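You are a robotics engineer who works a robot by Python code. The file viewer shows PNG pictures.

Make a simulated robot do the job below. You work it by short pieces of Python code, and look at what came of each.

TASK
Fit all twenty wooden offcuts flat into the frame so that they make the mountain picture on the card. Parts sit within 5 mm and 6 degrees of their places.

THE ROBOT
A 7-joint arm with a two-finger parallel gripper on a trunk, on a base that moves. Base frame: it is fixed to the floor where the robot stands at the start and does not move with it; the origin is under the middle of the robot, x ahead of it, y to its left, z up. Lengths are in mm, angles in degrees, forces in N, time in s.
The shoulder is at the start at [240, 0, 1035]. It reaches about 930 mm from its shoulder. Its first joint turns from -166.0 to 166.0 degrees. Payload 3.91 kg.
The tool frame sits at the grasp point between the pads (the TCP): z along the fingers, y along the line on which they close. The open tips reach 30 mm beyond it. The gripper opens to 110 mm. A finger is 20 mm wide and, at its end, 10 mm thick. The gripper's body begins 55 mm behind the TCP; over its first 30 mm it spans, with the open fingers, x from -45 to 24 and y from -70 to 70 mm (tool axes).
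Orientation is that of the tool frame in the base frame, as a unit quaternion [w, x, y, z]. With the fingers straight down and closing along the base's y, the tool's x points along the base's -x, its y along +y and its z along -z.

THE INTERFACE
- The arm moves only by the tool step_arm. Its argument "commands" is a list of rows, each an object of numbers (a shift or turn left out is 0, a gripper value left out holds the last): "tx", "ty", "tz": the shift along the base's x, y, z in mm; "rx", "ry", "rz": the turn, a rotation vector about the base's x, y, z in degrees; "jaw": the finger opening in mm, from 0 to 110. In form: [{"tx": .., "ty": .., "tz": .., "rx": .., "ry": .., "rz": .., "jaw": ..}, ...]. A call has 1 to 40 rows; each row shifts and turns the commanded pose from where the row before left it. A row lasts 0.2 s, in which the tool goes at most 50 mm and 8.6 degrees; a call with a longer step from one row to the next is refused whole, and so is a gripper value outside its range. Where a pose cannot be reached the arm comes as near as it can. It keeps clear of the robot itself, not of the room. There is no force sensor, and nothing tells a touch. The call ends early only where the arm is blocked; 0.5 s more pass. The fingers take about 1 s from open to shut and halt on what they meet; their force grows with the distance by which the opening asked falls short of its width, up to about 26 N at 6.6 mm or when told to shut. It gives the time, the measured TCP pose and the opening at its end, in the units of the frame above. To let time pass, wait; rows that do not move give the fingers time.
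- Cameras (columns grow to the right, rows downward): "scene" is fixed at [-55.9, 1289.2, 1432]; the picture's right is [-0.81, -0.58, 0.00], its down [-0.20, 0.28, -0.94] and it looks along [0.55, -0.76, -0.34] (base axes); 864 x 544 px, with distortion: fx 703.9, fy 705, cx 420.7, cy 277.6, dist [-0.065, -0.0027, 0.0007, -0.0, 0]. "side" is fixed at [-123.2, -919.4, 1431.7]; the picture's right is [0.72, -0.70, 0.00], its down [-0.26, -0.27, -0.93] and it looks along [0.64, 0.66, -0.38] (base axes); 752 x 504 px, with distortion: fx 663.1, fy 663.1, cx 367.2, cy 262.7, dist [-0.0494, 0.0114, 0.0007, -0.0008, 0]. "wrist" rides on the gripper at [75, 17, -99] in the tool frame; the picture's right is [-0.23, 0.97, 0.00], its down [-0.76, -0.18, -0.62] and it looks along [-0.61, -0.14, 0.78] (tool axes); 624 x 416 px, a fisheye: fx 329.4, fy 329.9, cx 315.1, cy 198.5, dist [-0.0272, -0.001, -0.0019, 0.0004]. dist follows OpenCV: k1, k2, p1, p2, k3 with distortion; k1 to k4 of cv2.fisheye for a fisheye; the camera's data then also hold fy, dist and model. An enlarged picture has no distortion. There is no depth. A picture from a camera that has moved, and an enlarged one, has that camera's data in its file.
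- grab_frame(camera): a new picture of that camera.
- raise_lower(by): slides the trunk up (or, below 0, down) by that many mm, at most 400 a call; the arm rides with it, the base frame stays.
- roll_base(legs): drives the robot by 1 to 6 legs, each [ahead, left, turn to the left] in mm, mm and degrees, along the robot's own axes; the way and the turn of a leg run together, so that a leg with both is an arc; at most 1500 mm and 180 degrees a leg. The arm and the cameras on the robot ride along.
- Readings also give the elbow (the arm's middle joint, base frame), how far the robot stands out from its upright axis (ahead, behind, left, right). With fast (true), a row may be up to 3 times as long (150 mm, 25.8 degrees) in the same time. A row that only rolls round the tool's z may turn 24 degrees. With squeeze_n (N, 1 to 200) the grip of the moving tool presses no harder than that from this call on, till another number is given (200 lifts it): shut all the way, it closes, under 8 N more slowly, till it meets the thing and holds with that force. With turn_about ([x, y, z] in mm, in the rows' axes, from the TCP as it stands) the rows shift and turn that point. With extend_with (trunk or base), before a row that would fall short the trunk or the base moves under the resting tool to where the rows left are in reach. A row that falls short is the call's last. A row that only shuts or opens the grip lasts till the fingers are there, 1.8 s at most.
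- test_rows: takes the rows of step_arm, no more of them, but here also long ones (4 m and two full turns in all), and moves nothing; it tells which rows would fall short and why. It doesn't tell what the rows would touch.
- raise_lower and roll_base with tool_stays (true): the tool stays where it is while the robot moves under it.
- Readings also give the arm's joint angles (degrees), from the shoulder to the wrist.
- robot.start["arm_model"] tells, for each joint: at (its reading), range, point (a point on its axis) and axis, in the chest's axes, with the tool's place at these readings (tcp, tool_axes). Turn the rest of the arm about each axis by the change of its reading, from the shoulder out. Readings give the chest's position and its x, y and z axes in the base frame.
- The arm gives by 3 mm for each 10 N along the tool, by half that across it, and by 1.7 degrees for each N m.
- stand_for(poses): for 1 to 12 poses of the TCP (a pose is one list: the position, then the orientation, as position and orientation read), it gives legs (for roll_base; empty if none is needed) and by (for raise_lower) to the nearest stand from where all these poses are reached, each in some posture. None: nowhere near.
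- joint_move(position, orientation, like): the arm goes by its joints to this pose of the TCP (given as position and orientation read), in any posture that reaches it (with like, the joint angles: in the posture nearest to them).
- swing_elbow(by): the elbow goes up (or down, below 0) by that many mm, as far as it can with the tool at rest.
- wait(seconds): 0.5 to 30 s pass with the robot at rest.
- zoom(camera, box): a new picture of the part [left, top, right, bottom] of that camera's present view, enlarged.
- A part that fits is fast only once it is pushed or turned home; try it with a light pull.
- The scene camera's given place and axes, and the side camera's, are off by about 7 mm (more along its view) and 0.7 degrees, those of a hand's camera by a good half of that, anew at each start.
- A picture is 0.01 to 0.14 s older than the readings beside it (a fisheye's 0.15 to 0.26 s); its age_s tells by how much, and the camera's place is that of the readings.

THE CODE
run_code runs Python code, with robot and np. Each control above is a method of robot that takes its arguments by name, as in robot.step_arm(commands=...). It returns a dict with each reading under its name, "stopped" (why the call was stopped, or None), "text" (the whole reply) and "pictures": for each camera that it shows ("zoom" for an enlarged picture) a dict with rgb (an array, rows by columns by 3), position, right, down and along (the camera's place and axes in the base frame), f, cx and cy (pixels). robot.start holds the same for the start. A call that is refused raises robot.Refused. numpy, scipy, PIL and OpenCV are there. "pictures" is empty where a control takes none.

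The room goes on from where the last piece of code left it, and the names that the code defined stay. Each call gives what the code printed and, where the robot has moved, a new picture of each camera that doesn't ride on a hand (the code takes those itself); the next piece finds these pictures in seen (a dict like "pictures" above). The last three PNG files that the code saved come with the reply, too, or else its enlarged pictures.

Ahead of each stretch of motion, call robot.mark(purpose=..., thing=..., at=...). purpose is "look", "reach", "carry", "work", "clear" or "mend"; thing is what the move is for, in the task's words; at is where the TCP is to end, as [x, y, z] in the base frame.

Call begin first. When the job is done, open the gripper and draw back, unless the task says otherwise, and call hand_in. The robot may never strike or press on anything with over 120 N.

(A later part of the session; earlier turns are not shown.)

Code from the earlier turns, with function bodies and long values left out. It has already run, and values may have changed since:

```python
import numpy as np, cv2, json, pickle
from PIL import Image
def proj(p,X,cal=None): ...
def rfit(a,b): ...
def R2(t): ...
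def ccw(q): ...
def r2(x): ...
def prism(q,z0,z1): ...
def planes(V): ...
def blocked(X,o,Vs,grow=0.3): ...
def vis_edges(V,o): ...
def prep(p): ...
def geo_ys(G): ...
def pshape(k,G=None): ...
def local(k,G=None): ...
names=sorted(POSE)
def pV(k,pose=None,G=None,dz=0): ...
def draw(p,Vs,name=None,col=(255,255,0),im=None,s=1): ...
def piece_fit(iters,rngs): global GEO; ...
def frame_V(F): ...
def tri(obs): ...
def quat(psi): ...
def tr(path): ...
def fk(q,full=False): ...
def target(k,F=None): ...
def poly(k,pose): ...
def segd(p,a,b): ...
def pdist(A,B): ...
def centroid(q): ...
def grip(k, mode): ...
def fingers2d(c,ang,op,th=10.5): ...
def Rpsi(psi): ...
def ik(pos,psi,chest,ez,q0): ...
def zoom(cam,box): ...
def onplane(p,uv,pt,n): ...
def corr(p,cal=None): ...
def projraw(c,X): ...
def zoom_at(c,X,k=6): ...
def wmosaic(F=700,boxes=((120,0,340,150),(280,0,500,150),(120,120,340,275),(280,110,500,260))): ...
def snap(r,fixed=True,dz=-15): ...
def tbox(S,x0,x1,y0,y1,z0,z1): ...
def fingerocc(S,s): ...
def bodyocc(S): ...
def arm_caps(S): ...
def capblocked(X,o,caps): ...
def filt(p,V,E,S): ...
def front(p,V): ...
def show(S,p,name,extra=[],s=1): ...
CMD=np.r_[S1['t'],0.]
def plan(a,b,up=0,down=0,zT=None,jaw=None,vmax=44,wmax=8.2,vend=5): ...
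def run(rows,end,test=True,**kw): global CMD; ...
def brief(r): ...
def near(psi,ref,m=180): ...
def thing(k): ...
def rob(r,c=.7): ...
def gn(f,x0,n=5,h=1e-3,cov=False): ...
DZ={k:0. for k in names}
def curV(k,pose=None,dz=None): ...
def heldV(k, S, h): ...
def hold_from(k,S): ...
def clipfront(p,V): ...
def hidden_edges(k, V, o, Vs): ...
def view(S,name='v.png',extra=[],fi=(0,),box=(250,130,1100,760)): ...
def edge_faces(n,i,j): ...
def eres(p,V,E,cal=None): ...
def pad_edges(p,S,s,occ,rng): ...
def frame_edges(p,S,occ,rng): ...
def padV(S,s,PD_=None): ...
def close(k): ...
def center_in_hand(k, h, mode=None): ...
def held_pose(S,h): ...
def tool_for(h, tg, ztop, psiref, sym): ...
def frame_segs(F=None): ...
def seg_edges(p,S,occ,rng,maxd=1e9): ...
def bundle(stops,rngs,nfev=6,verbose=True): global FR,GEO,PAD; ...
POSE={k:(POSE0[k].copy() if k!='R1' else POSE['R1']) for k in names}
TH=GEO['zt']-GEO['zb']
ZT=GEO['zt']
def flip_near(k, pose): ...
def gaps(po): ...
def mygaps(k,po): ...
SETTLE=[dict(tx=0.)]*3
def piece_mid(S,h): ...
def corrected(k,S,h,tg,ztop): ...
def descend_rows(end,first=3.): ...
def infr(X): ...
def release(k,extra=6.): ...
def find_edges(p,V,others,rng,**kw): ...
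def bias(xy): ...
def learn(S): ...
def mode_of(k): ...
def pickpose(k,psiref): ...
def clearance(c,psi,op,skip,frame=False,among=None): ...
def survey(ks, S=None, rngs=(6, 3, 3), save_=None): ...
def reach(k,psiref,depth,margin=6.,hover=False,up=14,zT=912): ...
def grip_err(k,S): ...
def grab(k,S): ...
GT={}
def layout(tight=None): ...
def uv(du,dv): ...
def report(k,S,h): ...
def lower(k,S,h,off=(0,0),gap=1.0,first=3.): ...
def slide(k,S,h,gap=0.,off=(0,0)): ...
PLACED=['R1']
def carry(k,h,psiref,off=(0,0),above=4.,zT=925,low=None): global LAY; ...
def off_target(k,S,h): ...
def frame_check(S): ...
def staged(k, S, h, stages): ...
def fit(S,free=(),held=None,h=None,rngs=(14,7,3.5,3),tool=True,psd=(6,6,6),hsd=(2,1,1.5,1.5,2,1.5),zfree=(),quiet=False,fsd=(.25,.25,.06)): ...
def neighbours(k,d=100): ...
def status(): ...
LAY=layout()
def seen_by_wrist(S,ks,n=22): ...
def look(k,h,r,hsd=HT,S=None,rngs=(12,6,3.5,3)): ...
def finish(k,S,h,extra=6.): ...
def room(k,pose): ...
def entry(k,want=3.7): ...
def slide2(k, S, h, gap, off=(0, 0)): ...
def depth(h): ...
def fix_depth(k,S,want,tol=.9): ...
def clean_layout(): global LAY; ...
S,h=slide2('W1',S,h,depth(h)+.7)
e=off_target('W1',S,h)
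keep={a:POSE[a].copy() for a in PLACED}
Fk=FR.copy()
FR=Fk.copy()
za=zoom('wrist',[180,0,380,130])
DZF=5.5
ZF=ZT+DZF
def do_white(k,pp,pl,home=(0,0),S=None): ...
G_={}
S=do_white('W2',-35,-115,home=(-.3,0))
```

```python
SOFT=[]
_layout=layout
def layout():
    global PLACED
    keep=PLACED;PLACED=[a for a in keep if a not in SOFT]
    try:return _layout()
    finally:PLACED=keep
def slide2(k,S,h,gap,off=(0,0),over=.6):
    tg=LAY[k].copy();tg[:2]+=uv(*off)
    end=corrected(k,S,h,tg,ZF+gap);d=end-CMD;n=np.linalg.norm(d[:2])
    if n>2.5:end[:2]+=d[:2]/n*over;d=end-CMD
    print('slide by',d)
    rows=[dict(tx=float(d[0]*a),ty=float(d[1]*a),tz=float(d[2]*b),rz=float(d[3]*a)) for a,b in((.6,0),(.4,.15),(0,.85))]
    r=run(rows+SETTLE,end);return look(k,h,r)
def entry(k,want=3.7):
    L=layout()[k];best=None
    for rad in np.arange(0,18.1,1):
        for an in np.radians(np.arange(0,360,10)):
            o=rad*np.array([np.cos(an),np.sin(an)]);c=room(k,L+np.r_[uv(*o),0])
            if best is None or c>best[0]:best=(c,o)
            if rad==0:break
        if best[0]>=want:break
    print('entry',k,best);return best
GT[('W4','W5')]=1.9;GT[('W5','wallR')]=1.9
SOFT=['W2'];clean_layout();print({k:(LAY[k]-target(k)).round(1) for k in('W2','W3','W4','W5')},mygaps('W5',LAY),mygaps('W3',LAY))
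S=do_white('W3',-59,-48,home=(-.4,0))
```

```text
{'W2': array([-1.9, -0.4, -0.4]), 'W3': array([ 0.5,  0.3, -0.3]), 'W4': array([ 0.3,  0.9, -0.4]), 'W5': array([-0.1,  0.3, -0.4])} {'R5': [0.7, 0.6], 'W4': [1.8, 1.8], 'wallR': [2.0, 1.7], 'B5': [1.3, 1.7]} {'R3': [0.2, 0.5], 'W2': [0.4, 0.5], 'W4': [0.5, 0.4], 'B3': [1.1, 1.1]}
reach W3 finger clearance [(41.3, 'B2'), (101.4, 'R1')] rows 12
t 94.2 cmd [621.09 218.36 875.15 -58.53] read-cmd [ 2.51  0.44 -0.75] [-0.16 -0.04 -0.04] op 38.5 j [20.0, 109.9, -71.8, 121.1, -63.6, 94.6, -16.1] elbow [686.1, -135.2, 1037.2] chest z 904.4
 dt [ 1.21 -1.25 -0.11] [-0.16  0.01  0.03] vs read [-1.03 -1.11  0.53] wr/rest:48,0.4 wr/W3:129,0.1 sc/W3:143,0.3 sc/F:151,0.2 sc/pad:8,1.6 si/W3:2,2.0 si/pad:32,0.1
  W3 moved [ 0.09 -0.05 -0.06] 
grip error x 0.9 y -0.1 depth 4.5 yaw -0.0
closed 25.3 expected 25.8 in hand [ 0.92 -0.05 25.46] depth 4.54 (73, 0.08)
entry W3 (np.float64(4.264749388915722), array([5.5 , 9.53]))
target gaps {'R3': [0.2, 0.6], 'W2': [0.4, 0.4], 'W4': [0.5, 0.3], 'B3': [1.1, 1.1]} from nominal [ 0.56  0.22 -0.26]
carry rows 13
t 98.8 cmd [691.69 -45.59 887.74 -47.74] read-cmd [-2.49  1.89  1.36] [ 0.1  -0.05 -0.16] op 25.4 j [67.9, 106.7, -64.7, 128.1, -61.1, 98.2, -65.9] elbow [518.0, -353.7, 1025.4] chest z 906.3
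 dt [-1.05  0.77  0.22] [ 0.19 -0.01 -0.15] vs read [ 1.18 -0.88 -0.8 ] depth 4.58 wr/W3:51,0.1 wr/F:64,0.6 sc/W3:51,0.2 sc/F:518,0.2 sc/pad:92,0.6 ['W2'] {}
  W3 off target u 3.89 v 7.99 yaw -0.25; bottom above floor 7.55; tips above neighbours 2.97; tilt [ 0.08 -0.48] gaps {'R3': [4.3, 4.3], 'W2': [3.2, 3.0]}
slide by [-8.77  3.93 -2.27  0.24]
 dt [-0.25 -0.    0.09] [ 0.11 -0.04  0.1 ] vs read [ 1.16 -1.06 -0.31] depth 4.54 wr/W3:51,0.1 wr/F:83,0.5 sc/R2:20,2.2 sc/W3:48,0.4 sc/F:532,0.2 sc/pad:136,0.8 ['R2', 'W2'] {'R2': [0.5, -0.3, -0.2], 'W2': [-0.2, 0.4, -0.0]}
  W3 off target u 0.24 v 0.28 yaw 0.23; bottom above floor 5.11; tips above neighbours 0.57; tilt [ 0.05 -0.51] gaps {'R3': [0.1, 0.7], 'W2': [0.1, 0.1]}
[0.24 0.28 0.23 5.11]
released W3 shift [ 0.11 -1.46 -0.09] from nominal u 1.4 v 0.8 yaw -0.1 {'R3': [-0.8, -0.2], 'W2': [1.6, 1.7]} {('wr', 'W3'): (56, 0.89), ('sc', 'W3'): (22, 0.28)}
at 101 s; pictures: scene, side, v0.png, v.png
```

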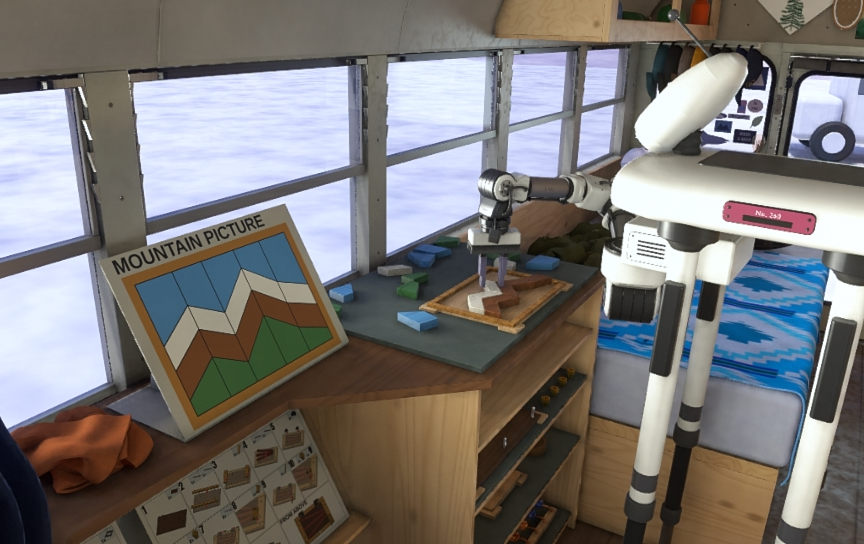

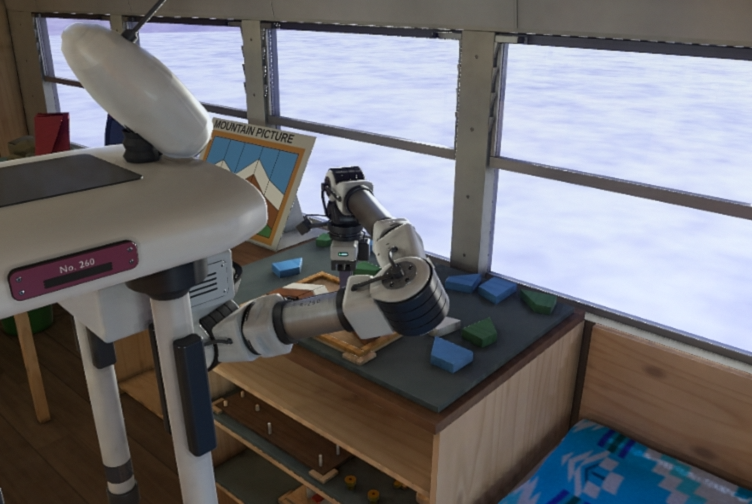

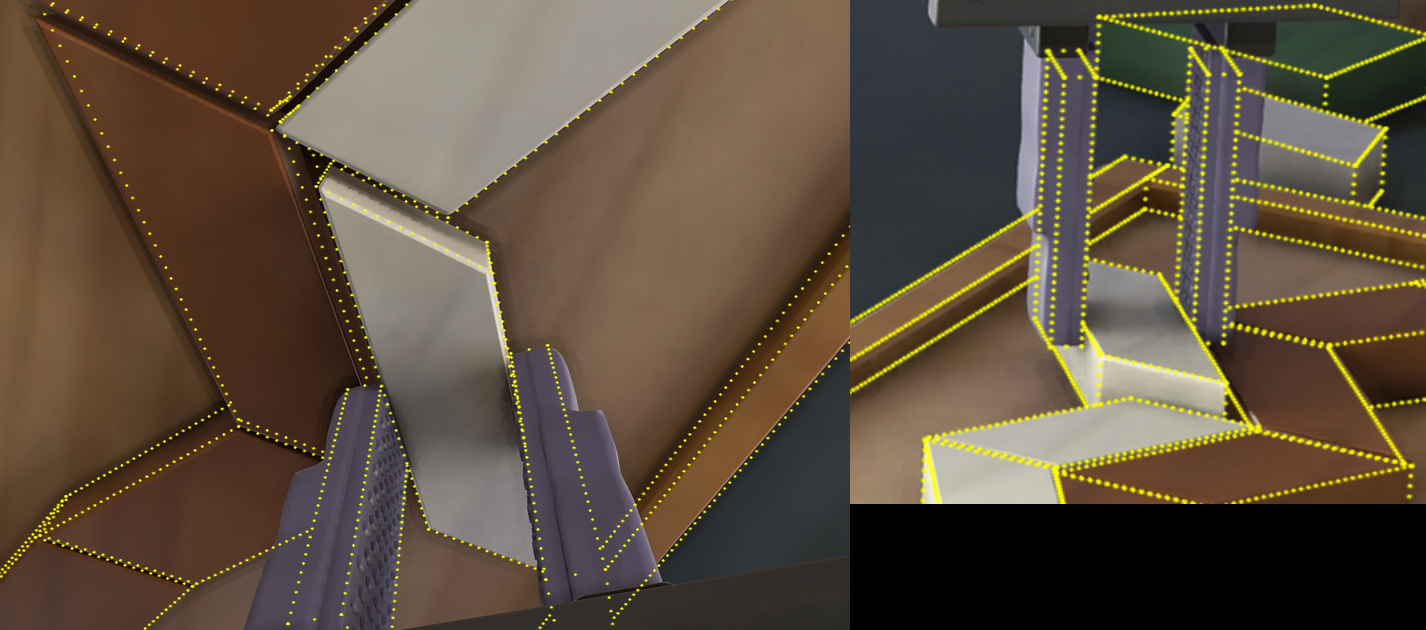

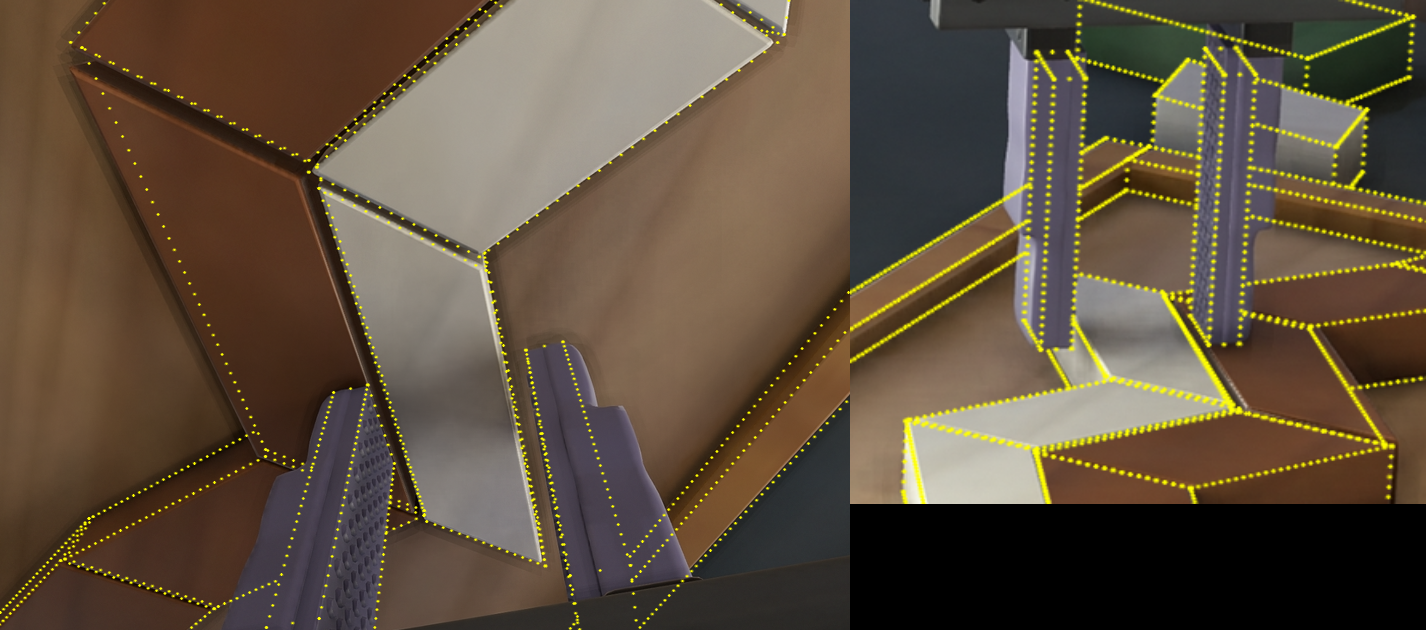

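```python
def seen_by_wrist(S,ks,n=20):
    p=S['w'];out=[];o=corr(p)[1]
    for a in ks:
        V=curV(a)
        if not front(p,V):continue
        occ=fingerocc(S,1)+fingerocc(S,-1)+S.get('occ',[])
        X=np.vstack([V[i]+np.linspace(.05,.95,int(np.linalg.norm(V[(i+1)%4]-V[i])/2.5))[:,None]*(V[(i+1)%4]-V[i]) for i in range(4)])
        u=proj(p,X);E=np.zeros((len(X),13));E[:,3:5]=u;H_,W_=p['rgb'].shape[:2]
        ok=(u[:,0]>0)&(u[:,0]<W_-1)&(u[:,1]>0)&(u[:,1]<H_-1)&~blocked(X,o,occ)
        if len(filt(p,V,E[ok],S))>=n:out.append(a)
    return out
def ortho(p,z,s=4,ur=(-160,160),vr=(-110,110)):
    u,v=np.meshgrid(np.arange(ur[0],ur[1],1/s),np.arange(vr[1],vr[0],-1/s));X=np.c_[u.ravel(),v.ravel()]@R2(np.radians(FR[2])).T+FR[:2]
    X=np.c_[X,np.full(len(X),z)];R,o=corr(p);q=proj(p,X);q[((X-o)@R[2])<10]=-100
    return cv2.remap(p['rgb'],q[:,0].reshape(u.shape).astype(np.float32),q[:,1].reshape(u.shape).astype(np.float32),cv2.INTER_LINEAR)
def ortho_draw(im,s=4,ur=(-160,160),vr=(-110,110),nominal=False):
    for a in PLACED:
        q=(poly(a,target(a) if nominal else POSE[a])-FR[:2])@R2(np.radians(FR[2]));q=np.c_[(q[:,0]-ur[0])*s,(vr[1]-q[:,1])*s]
        cv2.polylines(im,[(q*16).astype(np.int32)],True,(255,255,0),1,cv2.LINE_AA,4)
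    return im
nb=seen_by_wrist(S,PLACED);print(nb)
fit(S,free=nb,psd=(1.5,1.5,2),rngs=(26,18,10,6,3.5));status();view(S)
```

```text
['R2', 'R3', 'R4', 'R5', 'W2', 'W3']
 dt [-0.11 -0.07 -0.03] [0.05 0.03 0.11] vs read [ 1.38 -1.34 -0.44] wr/R2:46,0.1 wr/R3:65,0.9 wr/R4:44,0.2 wr/R5:53,0.8 wr/W2:70,0.1 wr/W3:86,1.6 wr/F:81,0.7 sc/R2:21,1.8 sc/R3:46,0.7 sc/R4:40,0.5 sc/R5:68,0.5 sc/W2:22,0.2 sc/W3:39,0.1 sc/F:529,0.2 sc/pad:157,0.6
  R2 moved [-0.02 -0.6   0.07] 
  R3 moved [-2.3  -2.3   0.35] 
  R4 moved [ 0.35 -1.35  0.38] 
  R5 moved [ 0.17 -1.12  0.95] 
  W2 moved [ 0.08 -0.22  0.02] 
  W3 moved [-0.28 -0.18  0.07] 
{'R1': [-0.2, -1.0, 0.2], 'R2': [-0.6, -0.9, 0.2], 'R3': [0.4, -2.0, -0.2], 'R4': [0.4, 1.0, 0.5], 'R5': [0.4, 0.4, 0.7], 'W1': [1.0, -1.3, 0.7], 'W2': [1.0, -1.2, -0.2], 'W3': [1.5, 0.5, -0.0]}
at 101 s; pictures: v.png
```

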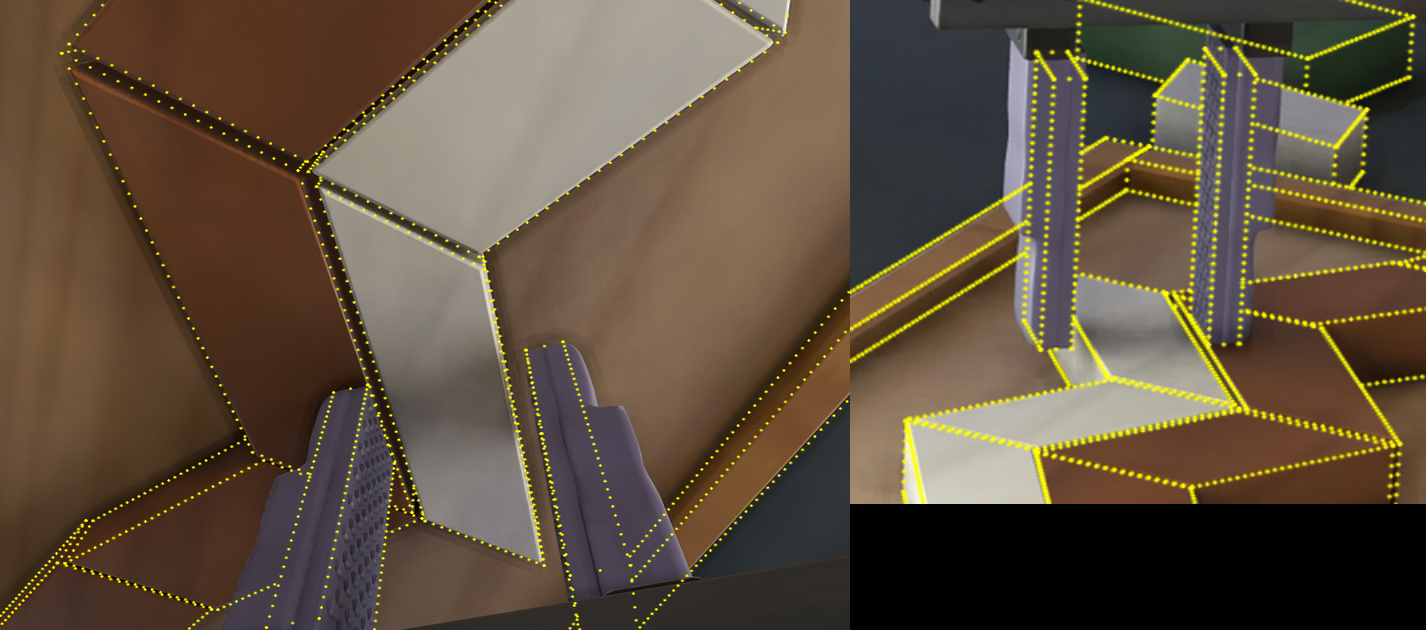

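```python
def grid(p,S,name):
    im=p['rgb'].copy()
    for x in(50,75,100,125):
        for z in(-90,-120,-150,-180):
            u=proj(p,S['t']+S['R']@[x,16,z])[0];cv2.circle(im,(int(u[0]),int(u[1])),2,(255,255,0),-1)
            if z==-90:cv2.putText(im,str(x),(int(u[0])-12,int(u[1])+16),0,.4,(255,255,0),1)
    for y in(-70,-55,55,70):
        for x in(24,-24,-45):
            u=proj(p,S['t']+S['R']@[x,y,-70])[0];cv2.circle(im,(int(u[0]),int(u[1])),2,(255,0,0),-1)
    Image.fromarray(im).save(name)
grid(zoom_at('side',S['t']+[-10,20,140],3.5),S,'a1.png');grid(zoom_at('scene',S['t']+[0,0,140],3.5),S,'a2.png')
c,psi,w=pickpose('W4',-125);print(c,psi)
for nm,pt in dict(cam=(100,30),cam2=(100,0),b1=(24,58),b2=(-45,58),b3=(24,-58)).items():print(nm,c+(Rpsi(psi)@[*pt,0])[:2])
```

```text
[946.58 -21.95] -125.41257196017597
cam [1028.98   42.17]
cam2 [1004.53   59.55]
b1 [1007.76  -35.99]
b2 [967.78 -92.23]
b3 [913.22  31.22]
at 101 s; pictures: a1.png, a2.png
```

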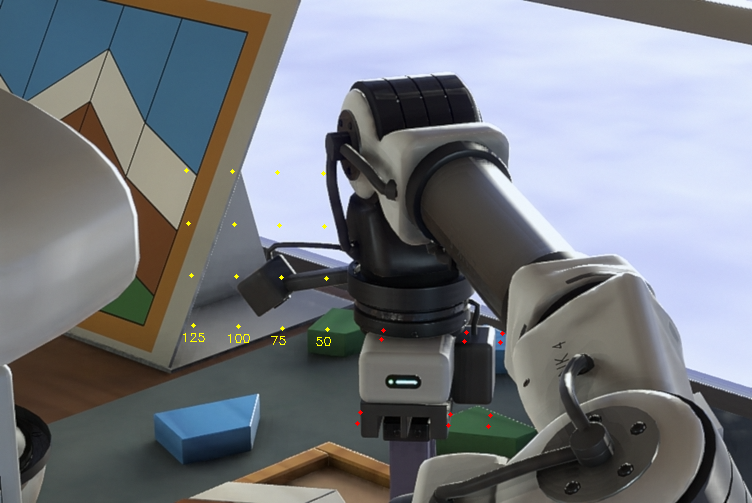

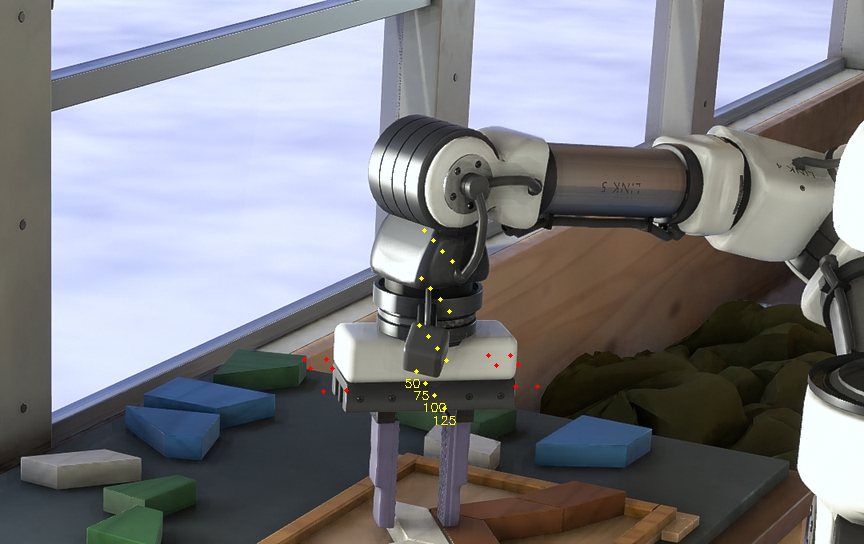

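```python
_gaps=gaps
def sat(A,B):
    best=-1e9
    for P_,Q_ in((A,B),(B,A)):
        d=np.roll(P_,-1,0)-P_;n=np.c_[d[:,1],-d[:,0]]/np.linalg.norm(d,axis=1)[:,None]
        best=max(best,((Q_@n.T)-(P_*n).sum(1)).min(0).max())
    return best
_LOC={k:local(k) for k in names}
def poly(k,pose):return _LOC[k]@R2(np.radians(pose[2])).T+pose[:2]
def gaps(po):
    out=_gaps(po)
    for k in po:
        r_,c='GRWB'.index(k[0]),int(k[1])
        if r_<3:
            for dc in(-1,1):
                n='GRWB'[r_+1]+str(c+dc)
                if n in po:out[k,n]=np.array([sat(poly(k,po[k]),poly(n,po[n]))]);GT[k,n]=.2
    return out
SOFT=['W3'];GT[('W4','W5')]=1.0;GT[('W5','wallR')]=1.0
clean_layout();print({k:(LAY[k]-target(k)).round(1) for k in('W3','W4','W5')},mygaps('W5',LAY),mygaps('W4',LAY))
S=do_white('W4',-125,-122,home=(0,0))
```

```text
{'W3': array([-1.5, -0.5,  0.6]), 'W4': array([0.5, 0. , 0.3]), 'W5': array([-0. , -0.3,  0.2])} {'R5': [0.9, 0.4], 'W4': [1.2, 1.2], 'wallR': [1.1, 1.2], 'B5': [1.5, 1.4], 'R4': [0.9], 'B4': [1.8]} {'R4': [0.6, 0.4], 'W3': [0.9, 0.7], 'W5': [1.2, 1.2], 'B4': [1.4, 1.2], 'R3': [3.3], 'R5': [1.8], 'B3': [0.9], 'B5': [2.1]}
reach W4 finger clearance [(31.1, 'G5'), (64.3, 'B3')] rows 15
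t 104.8 cmd [ 945.49  -21.7   875.53 -125.48] read-cmd [ 1.91  0.4  -0.23] [0.05 0.15 0.25] op 38.9 j [36.6, 111.9, -90.8, 75.0, -68.5, 94.9, -15.6] elbow [650.2, -220.5, 1037.1] chest z 904.3
 dt [ 1.93 -0.66 -0.03] [0.02 0.18 0.35] vs read [-0.17 -0.39  0.02] wr/rest:123,0.2 wr/W4:114,0.2 sc/W4:105,0.3 sc/F:122,0.2 sc/pad:94,0.1 si/F:26,0.2
  W4 moved [ 0.52 -0.02 -0.06] 
grip error x 0.2 y -0.4 depth 4.0 yaw -0.3
closed 26.1 expected 26.7 in hand [ 0.13 -0.04 26.24] depth 3.76 (79, 0.08)
entry W4 (np.float64(4.8906286192125386), array([5.64, 2.05]))
target gaps {'R4': [0.5, 0.3], 'W3': [0.8, 0.7], 'W5': [1.2, 1.1], 'B4': [1.3, 1.2], 'R3': [3.2], 'R5': [1.7], 'B3': [0.8], 'B5': [2.1]} from nominal [0.61 0.01 0.27]
carry rows 13
t 109.3 cmd [ 692.34 -101.99  887.67 -122.04] read-cmd [ 2.46  1.79 -0.37] [-0.04 -0.16 -0.06] op 26.1 j [77.9, 109.1, -66.2, 126.7, -60.5, 96.3, -3.4] elbow [462.2, -373.3, 1035.3] chest z 904.5
 dt [ 2.87 -0.51 -0.86] [ 0.15 -0.05  0.11] vs read [ 0.97 -1.64 -0.48] depth 3.76 wr/W4:52,0.2 wr/F:157,0.4 sc/W3:50,1.8 sc/W4:57,0.9 sc/F:459,0.3 sc/pad:92,0.4 ['R3', 'R4', 'W2', 'W3'] {'W3': [-0.2, 0.4, -0.1]}
  W4 off target u 5.75 v 4.34 yaw 0.00; bottom above floor 5.57; tips above neighbours 1.81; tilt [-0.22 -0.1 ] gaps {'R4': [7.6, 7.4], 'W3': [5.3, 5.5], 'R3': [10.0], 'R5': [7.8]}
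slide by [-5.26  5.98 -1.11 -0.02]
 dt [ 2.44 -0.38 -0.51] [ 0.17 -0.11  0.08] vs read [ 0.92 -1.29 -0.35] depth 3.65 wr/R2:24,1.4 wr/R3:90,2.0 wr/W3:73,1.1 wr/W4:52,0.2 wr/F:160,0.3 sc/R2:22,1.7 sc/R4:25,1.0 sc/W3:30,1.4 sc/W4:47,0.5 sc/F:472,0.3 sc/pad:92,0.5 ['R2', 'R3', 'R4', 'W2', 'W3'] {'R3': [0.2, -0.1, 0.4]}
  W4 off target u -0.62 v -0.77 yaw -0.01; bottom above floor 4.71; tips above neighbours 1.06; tilt [-0.2  -0.06] gaps {'R4': [-0.3, -0.5], 'W3': [-0.9, -0.7], 'R3': [1.8], 'R5': [1.6]}
[-0.62 -0.77 -0.01  4.71]
released W4 shift [ 0.13 -0.12  0.16] from nominal u -0.6 v -0.3 yaw 0.4 {'R4': [-0.1, -0.2], 'W3': [-0.6, -0.4], 'R3': [1.8], 'R5': [1.4]} {('wr', 'W4'): (38, 0.97), ('sc', 'W4'): (25, 0.14)}
at 112 s; pictures: scene, side, v0.png, v.png
```

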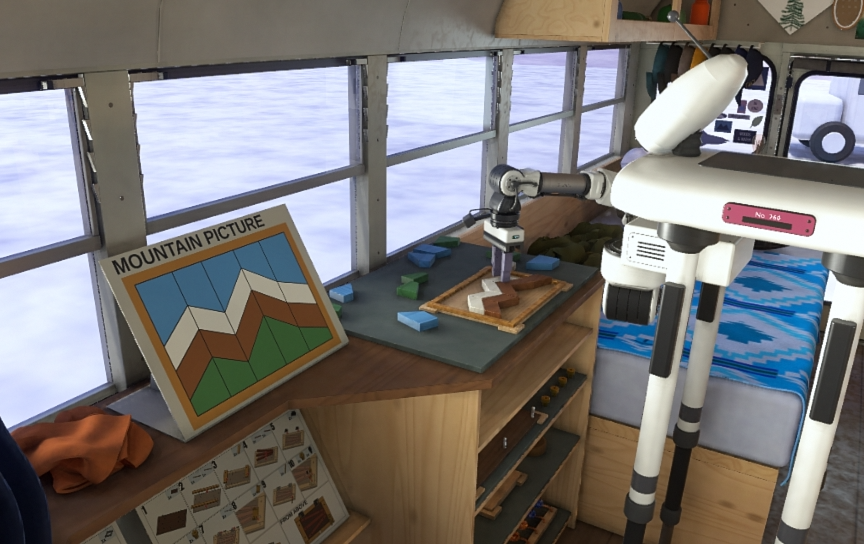

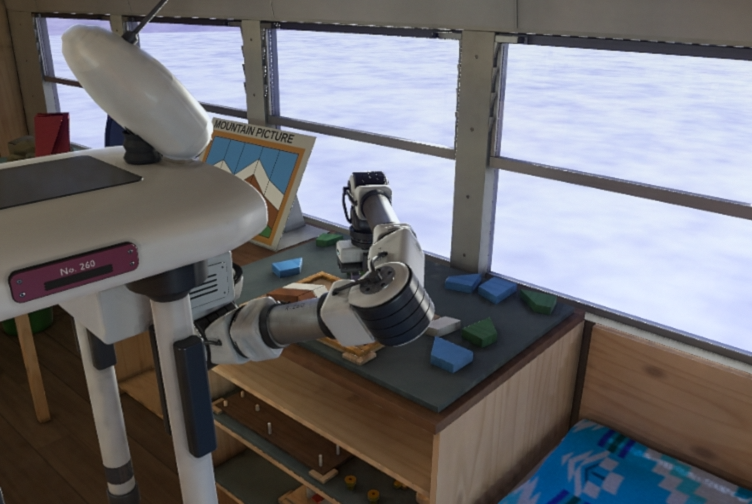

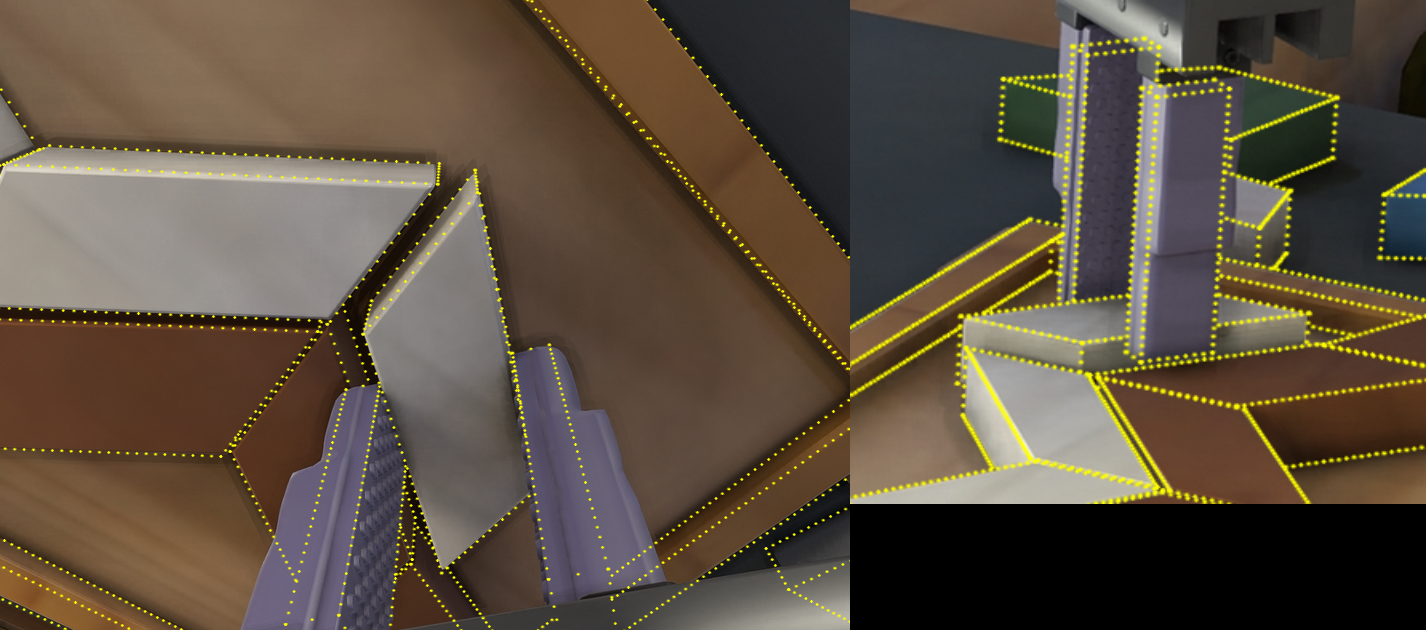

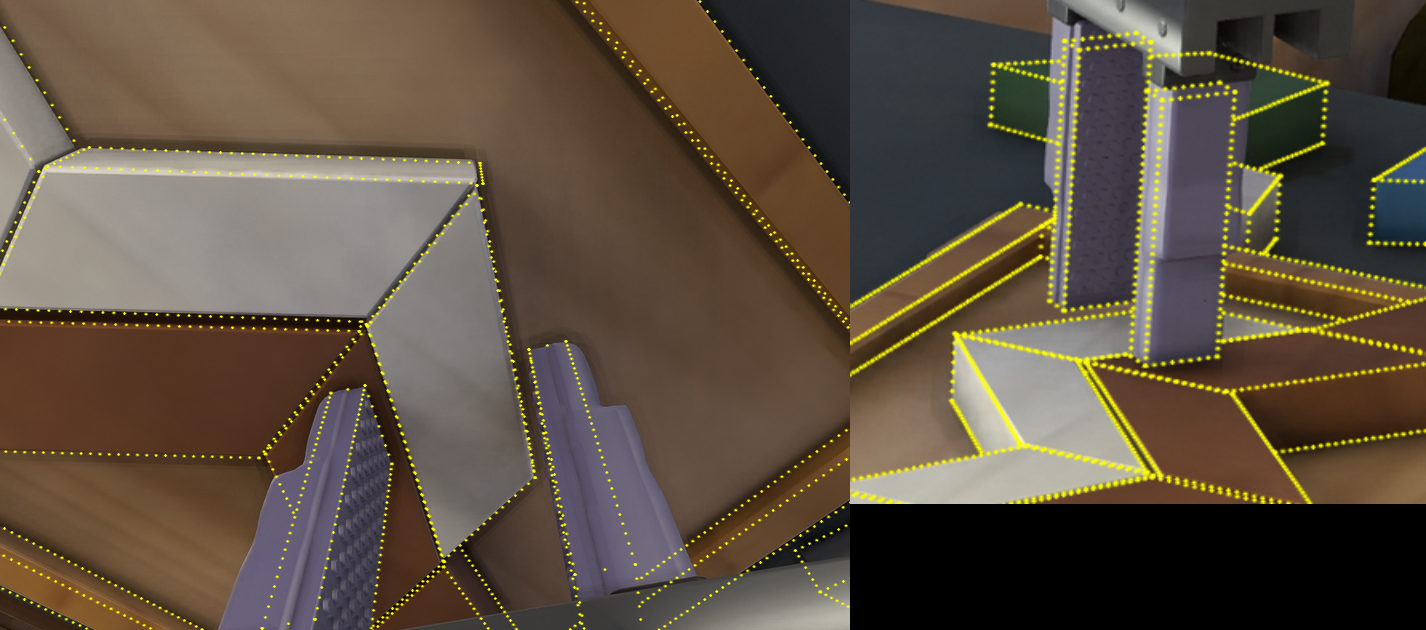

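```python
SOFT=[];RIM=FR[6]-(ZF-TH);print(RIM)
k='W5';S=reach(k,-187,4.8);S=fix_depth(k,S,4.8,1.1);Sg,h=grab(k,S)
S,h=carry(k,h,-108,off=(3,4),low=RIM+3.);view(S,'v0.png');clean_layout();print(mygaps(k,LAY))
e=off_target(k,S,h);assert RIM+.5<e[3]<RIM+5.5
S,h=staged(k,S,h,[(RIM+1.8,1,1.5),(RIM+1.5,-1.,0),(RIM+1.2,-1.,0),(depth(h)+.8,-.6,0)]);view(S)
```

```text
8.54975399365128
reach W5 finger clearance [(8.4, 'G4'), (32.7, 'B1')] rows 13
t 114.9 cmd [ 749.79 -227.97  874.99 -187.01] read-cmd [0.71 1.27 0.21] [0.12 0.11 0.01] op 42.9 j [85.1, 112.1, -77.2, 111.6, -64.6, 93.0, 36.7] elbow [422.8, -375.7, 1047.4] chest z 904.4
 dt [1.19 0.73 0.  ] [ 0.19 -0.1  -0.03] vs read [ 0.16  0.2  -0.27] wr/rest:126,0.5 wr/W5:85,0.2 wr/F:56,1.4 sc/W5:57,1.0 sc/F:349,0.3 sc/pad:125,0.5 si/W5:21,0.7 si/pad:9,0.8
  W5 moved [ 0.39  0.2  -0.21] 
grip error x 0.7 y 0.9 depth 4.5 yaw -0.2
closed 30.4 expected 31.0 in hand [ 0.71 -0.06 25.39] depth 4.61 (74, 0.29)
target gaps {'R5': [0.7, 0.3], 'W4': [1.3, 1.3], 'wallR': [1.1, 1.4], 'B5': [1.5, 1.2], 'R4': [0.9], 'B4': [1.4]} from nominal [ 0.33 -0.11  0.39]
carry rows 16
t 120.0 cmd [ 666.84 -155.92  892.13 -107.28] read-cmd [2.06 0.02 2.07] [ 0.09  0.07 -0.22] op 30.3 j [88.1, 106.9, -63.3, 128.2, -60.0, 99.1, -25.9] elbow [404.7, -389.8, 1025.3] chest z 905.6
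  frame shift [ 0.27 -0.25 -0.01]
 dt [ 1.91 -0.6   1.95] [ 0.17  0.09 -0.19] vs read [ 0.59 -1.28 -0.45] depth 4.52 wr/R3:29,1.4 wr/W5:74,0.2 wr/F:146,0.4 sc/W5:52,0.3 sc/F:299,0.3 sc/pad:133,0.4 ['R3', 'R4', 'R5', 'W4'] {'R4': [-0.6, 0.3, -0.2]}
  W5 off target u 3.19 v 4.92 yaw -0.25; bottom above floor 13.60; tips above neighbours 9.08; tilt [ 0.02 -0.13] gaps {'R5': [6.3, 5.8], 'W4': [4.8, 4.6], 'wallR': [-1.6, -1.6], 'R4': [6.6]}
{'R5': [0.7, 0.4], 'W4': [1.5, 1.4], 'wallR': [1.3, 1.6], 'B5': [1.5, 1.2], 'R4': [1.3], 'B4': [1.2]}
 dt [1.76 0.13 1.43] [0.21 0.21 0.07] vs read [ 0.7  -2.34 -0.4 ] depth 4.46 wr/R5:28,1.4 wr/W5:49,0.1 wr/F:146,0.3 sc/W5:39,0.5 sc/F:350,0.3 sc/pad:133,0.5 si/F:6,0.9 ['R3', 'R4', 'R5', 'W4'] {'R4': [-0.1, 0.3, 0.1]}
  W5 off target u -1.34 v -0.18 yaw 0.26; bottom above floor 4.74; tips above neighbours 0.28; tilt [ 0.16 -0.2 ] gaps {'R5': [0.2, 0.2], 'W4': [0.1, 0.2], 'wallR': [2.7, 3.1], 'R4': [0.3]}
at 122 s; pictures: scene, side, v0.png, v.png
```

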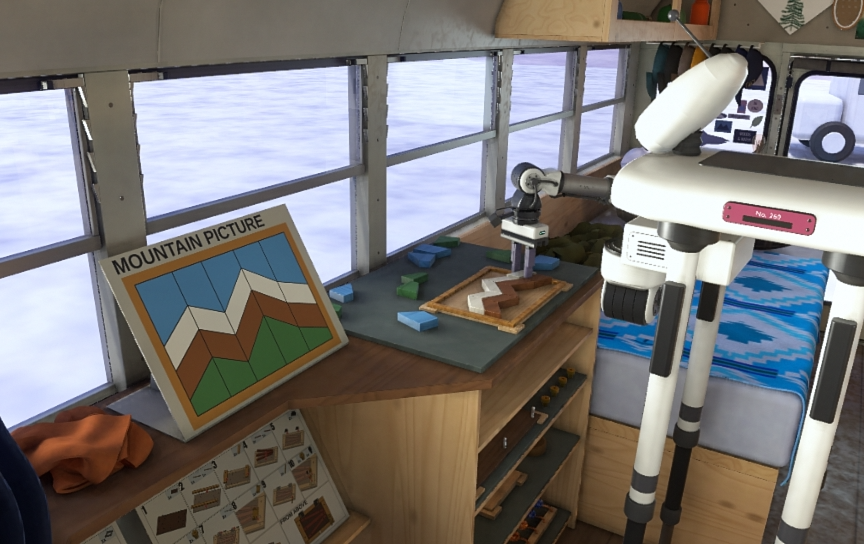

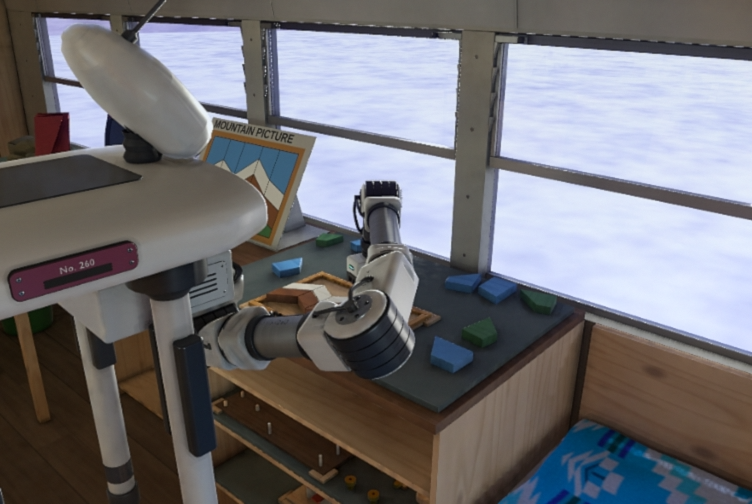

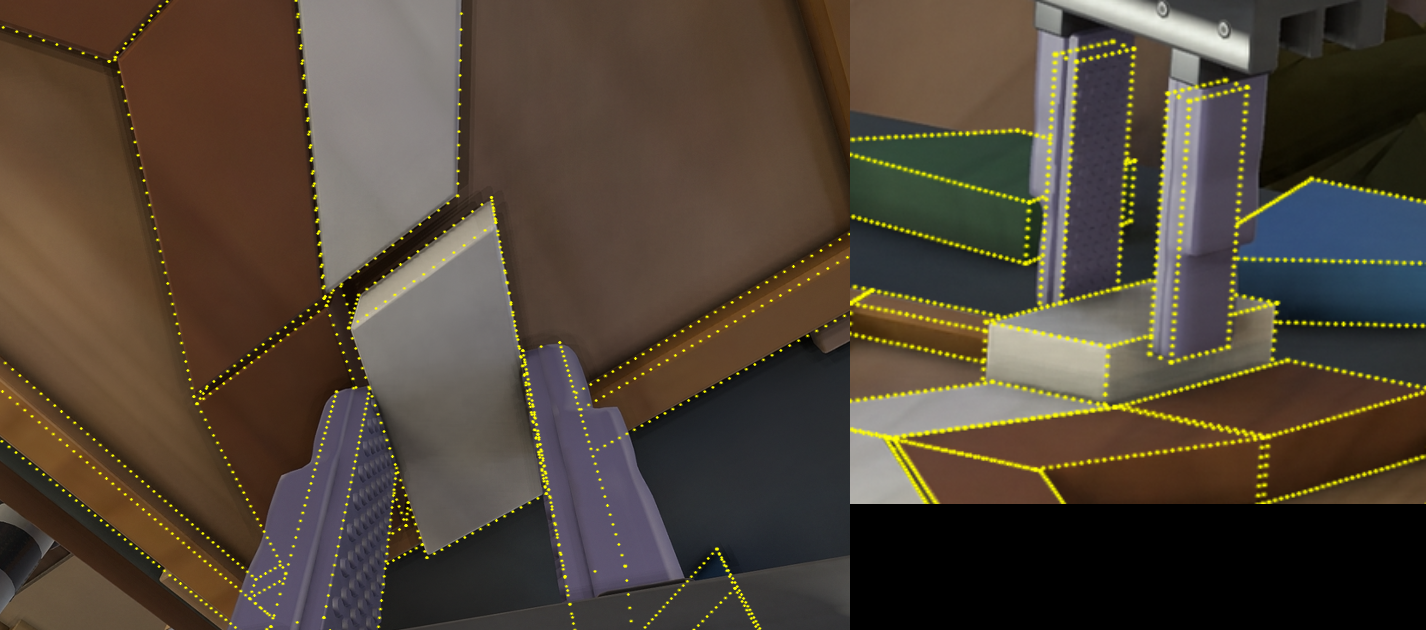

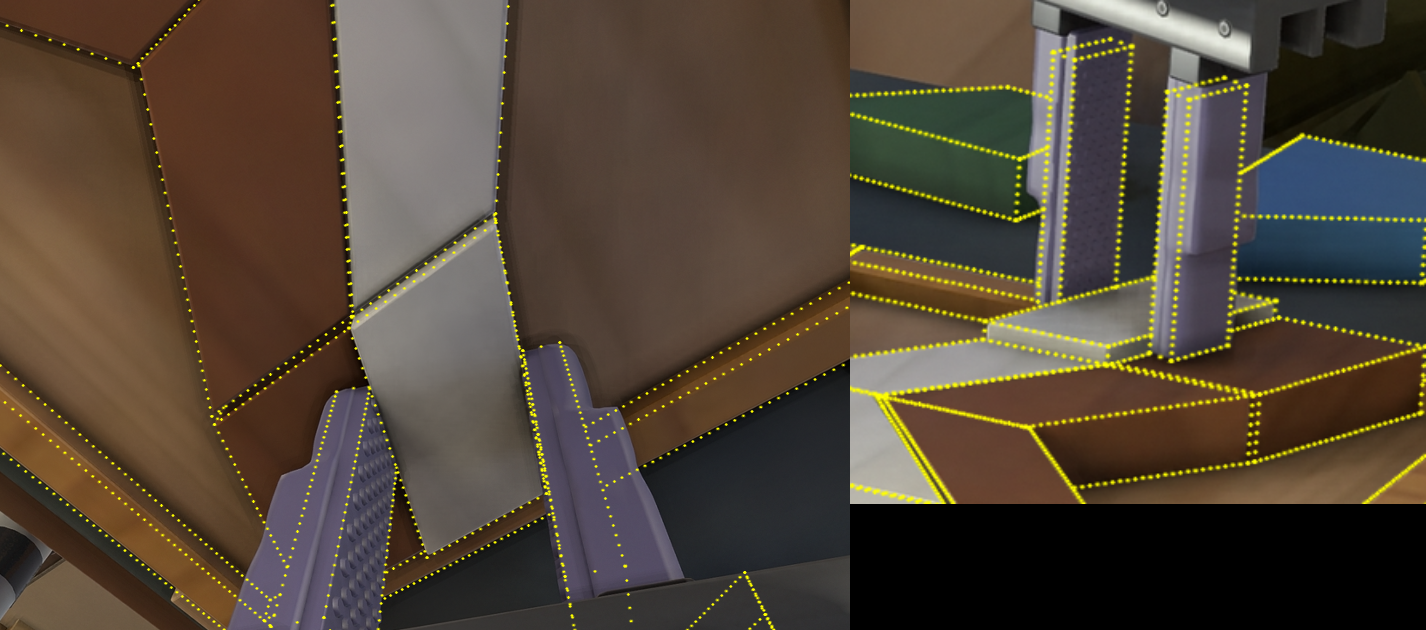

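```python
S=finish('W5',S,h);status()
def pick_tight(k,psiref,dep,margin,shift=0.):
    c,psi,w=pickpose(k,psiref);ty=Rpsi(psi)[:2,1];c2=c+shift*ty
    end=np.r_[c2,ZT+3+30,psi]-bias(c)
    robot.mark(purpose='reach',thing=thing(k),at=(end[:3]-[0,0,3+dep]).tolist())
    rows,Q=plan(CMD,end,up=14,down=12,zT=915,jaw=w+2*margin)
    r=run(rows+SETTLE,end);brief(r);S=snap(r);nb=[a for a in names if a not in PLACED and np.linalg.norm(POSE[a][:2]-POSE[k][:2])<85]
    fit(S,free=nb,psd=(1,1,1));learn(S);return S
def fing_room(k,c,psi,op):
    fs=fingers2d(c,psi+90,op,10.2)
    return {o:[round(float(pdist(f,poly(o,POSE[o]))),1) for f in fs] for o in names if o not in PLACED and np.linalg.norm(POSE[o][:2]-c)<110}
def down_to(k,S,dep,shift=0.):
    c,psi,w=pickpose(k,CMD[3]);c2=c+shift*Rpsi(psi)[:2,1];print('finger room',fing_room(k,c2,psi,S['op']))
    end=CMD+np.r_[c2-S['t'][:2],ZT-dep+30-S['t'][2],psi-CMD[3]-S['dr'][2]];d=end-CMD;print('down by',d)
    rows=[dict(tx=float(d[0]),ty=float(d[1]),tz=-1.,rz=float(d[3])),dict(tz=float((d[2]+1)*.55)),dict(tz=float((d[2]+1)*.45))]
    r=run(rows+SETTLE,end);S=snap(r);fit(S,free=[k]);learn(S);return S
c,psi,w=pickpose('G5',-185)
for sh in(-1.2,0,1.2):print(sh,fing_room('G5',c+sh*Rpsi(psi)[:2,1],psi,w+9))
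sh=max((-1.2,1.2),key=lambda s_:min(min(v) for v in fing_room('G5',c+s_*Rpsi(psi)[:2,1],psi,w+9).values()))
S=pick_tight('G5',-185,6.3,4.5,sh);S=down_to('G5',S,6.3,sh);view(S)
```

```text
released W5 shift [-0.31 -0.08 -0.39] from nominal u -1.6 v -0.3 yaw 0.3 {'R5': [0.6, 0.1], 'W4': [0.4, 0.2], 'wallR': [2.9, 3.1], 'R4': [0.5]} {('wr', 'W5'): (61, 0.44), ('sc', 'W5'): (25, 0.22)}
{'R1': [-0.4, -1.1, 0.2], 'R2': [-0.7, -0.8, 0.2], 'R3': [0.1, -1.3, 0.6], 'R4': [-1.0, 0.3, 0.5], 'R5': [-0.2, 0.0, 0.7], 'W1': [0.8, -1.4, 0.8], 'W2': [0.6, -1.4, -0.4], 'W3': [0.5, 0.3, 0.1], 'W4': [-1.1, -0.7, 0.5], 'W5': [-1.6, -0.3, 0.3]}
-1.2 {'G1': [68.3, -0.2], 'G5': [3.3, 5.7]}
0 {'G1': [69.5, -0.2], 'G5': [4.5, 4.5]}
1.2 {'G1': [70.7, -0.2], 'G5': [5.7, 3.3]}
t 126.0 cmd [ 863.69   -5.28  883.   -184.33] read-cmd [-0.59  1.18  1.3 ] [-0.   -0.11  0.09] op 64.2 j [45.5, 110.2, -81.0, 95.4, -68.9, 96.6, 56.9] elbow [620.7, -266.8, 1035.6] chest z 905.8
  frame shift [-0.2   0.13  0.01]
 dt [-1.05  1.06  0.36] [ 0.1  -0.03  0.19] vs read [-0.81  0.19 -0.46] wr/rest:5,0.5 wr/G1:44,0.3 wr/G5:89,0.1 sc/G1:142,0.6 sc/G5:73,0.3 sc/F:235,0.4 sc/pad:148,0.7
  G1 moved [-0.06  0.21 -0.04] 
  G5 moved [ 0.11 -0.1   0.15] 
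finger room {'G1': [68.7, -0.0], 'G5': [3.3, 5.7]}
down by [  2.28  -1.55 -10.17   0.05]
  frame shift [-0.18  0.21  0.01]
 dt [-0.2   0.07 -0.84] [ 0.03 -0.02  0.07] vs read [-0.48  0.67  0.58] wr/rest:37,0.5 wr/G5:89,0.1 sc/G5:74,0.3 sc/F:259,0.4 sc/pad:125,1.1
  G5 moved [-0.14 -0.02 -0.14]
at 127 s; pictures: scene, side, v.png
```

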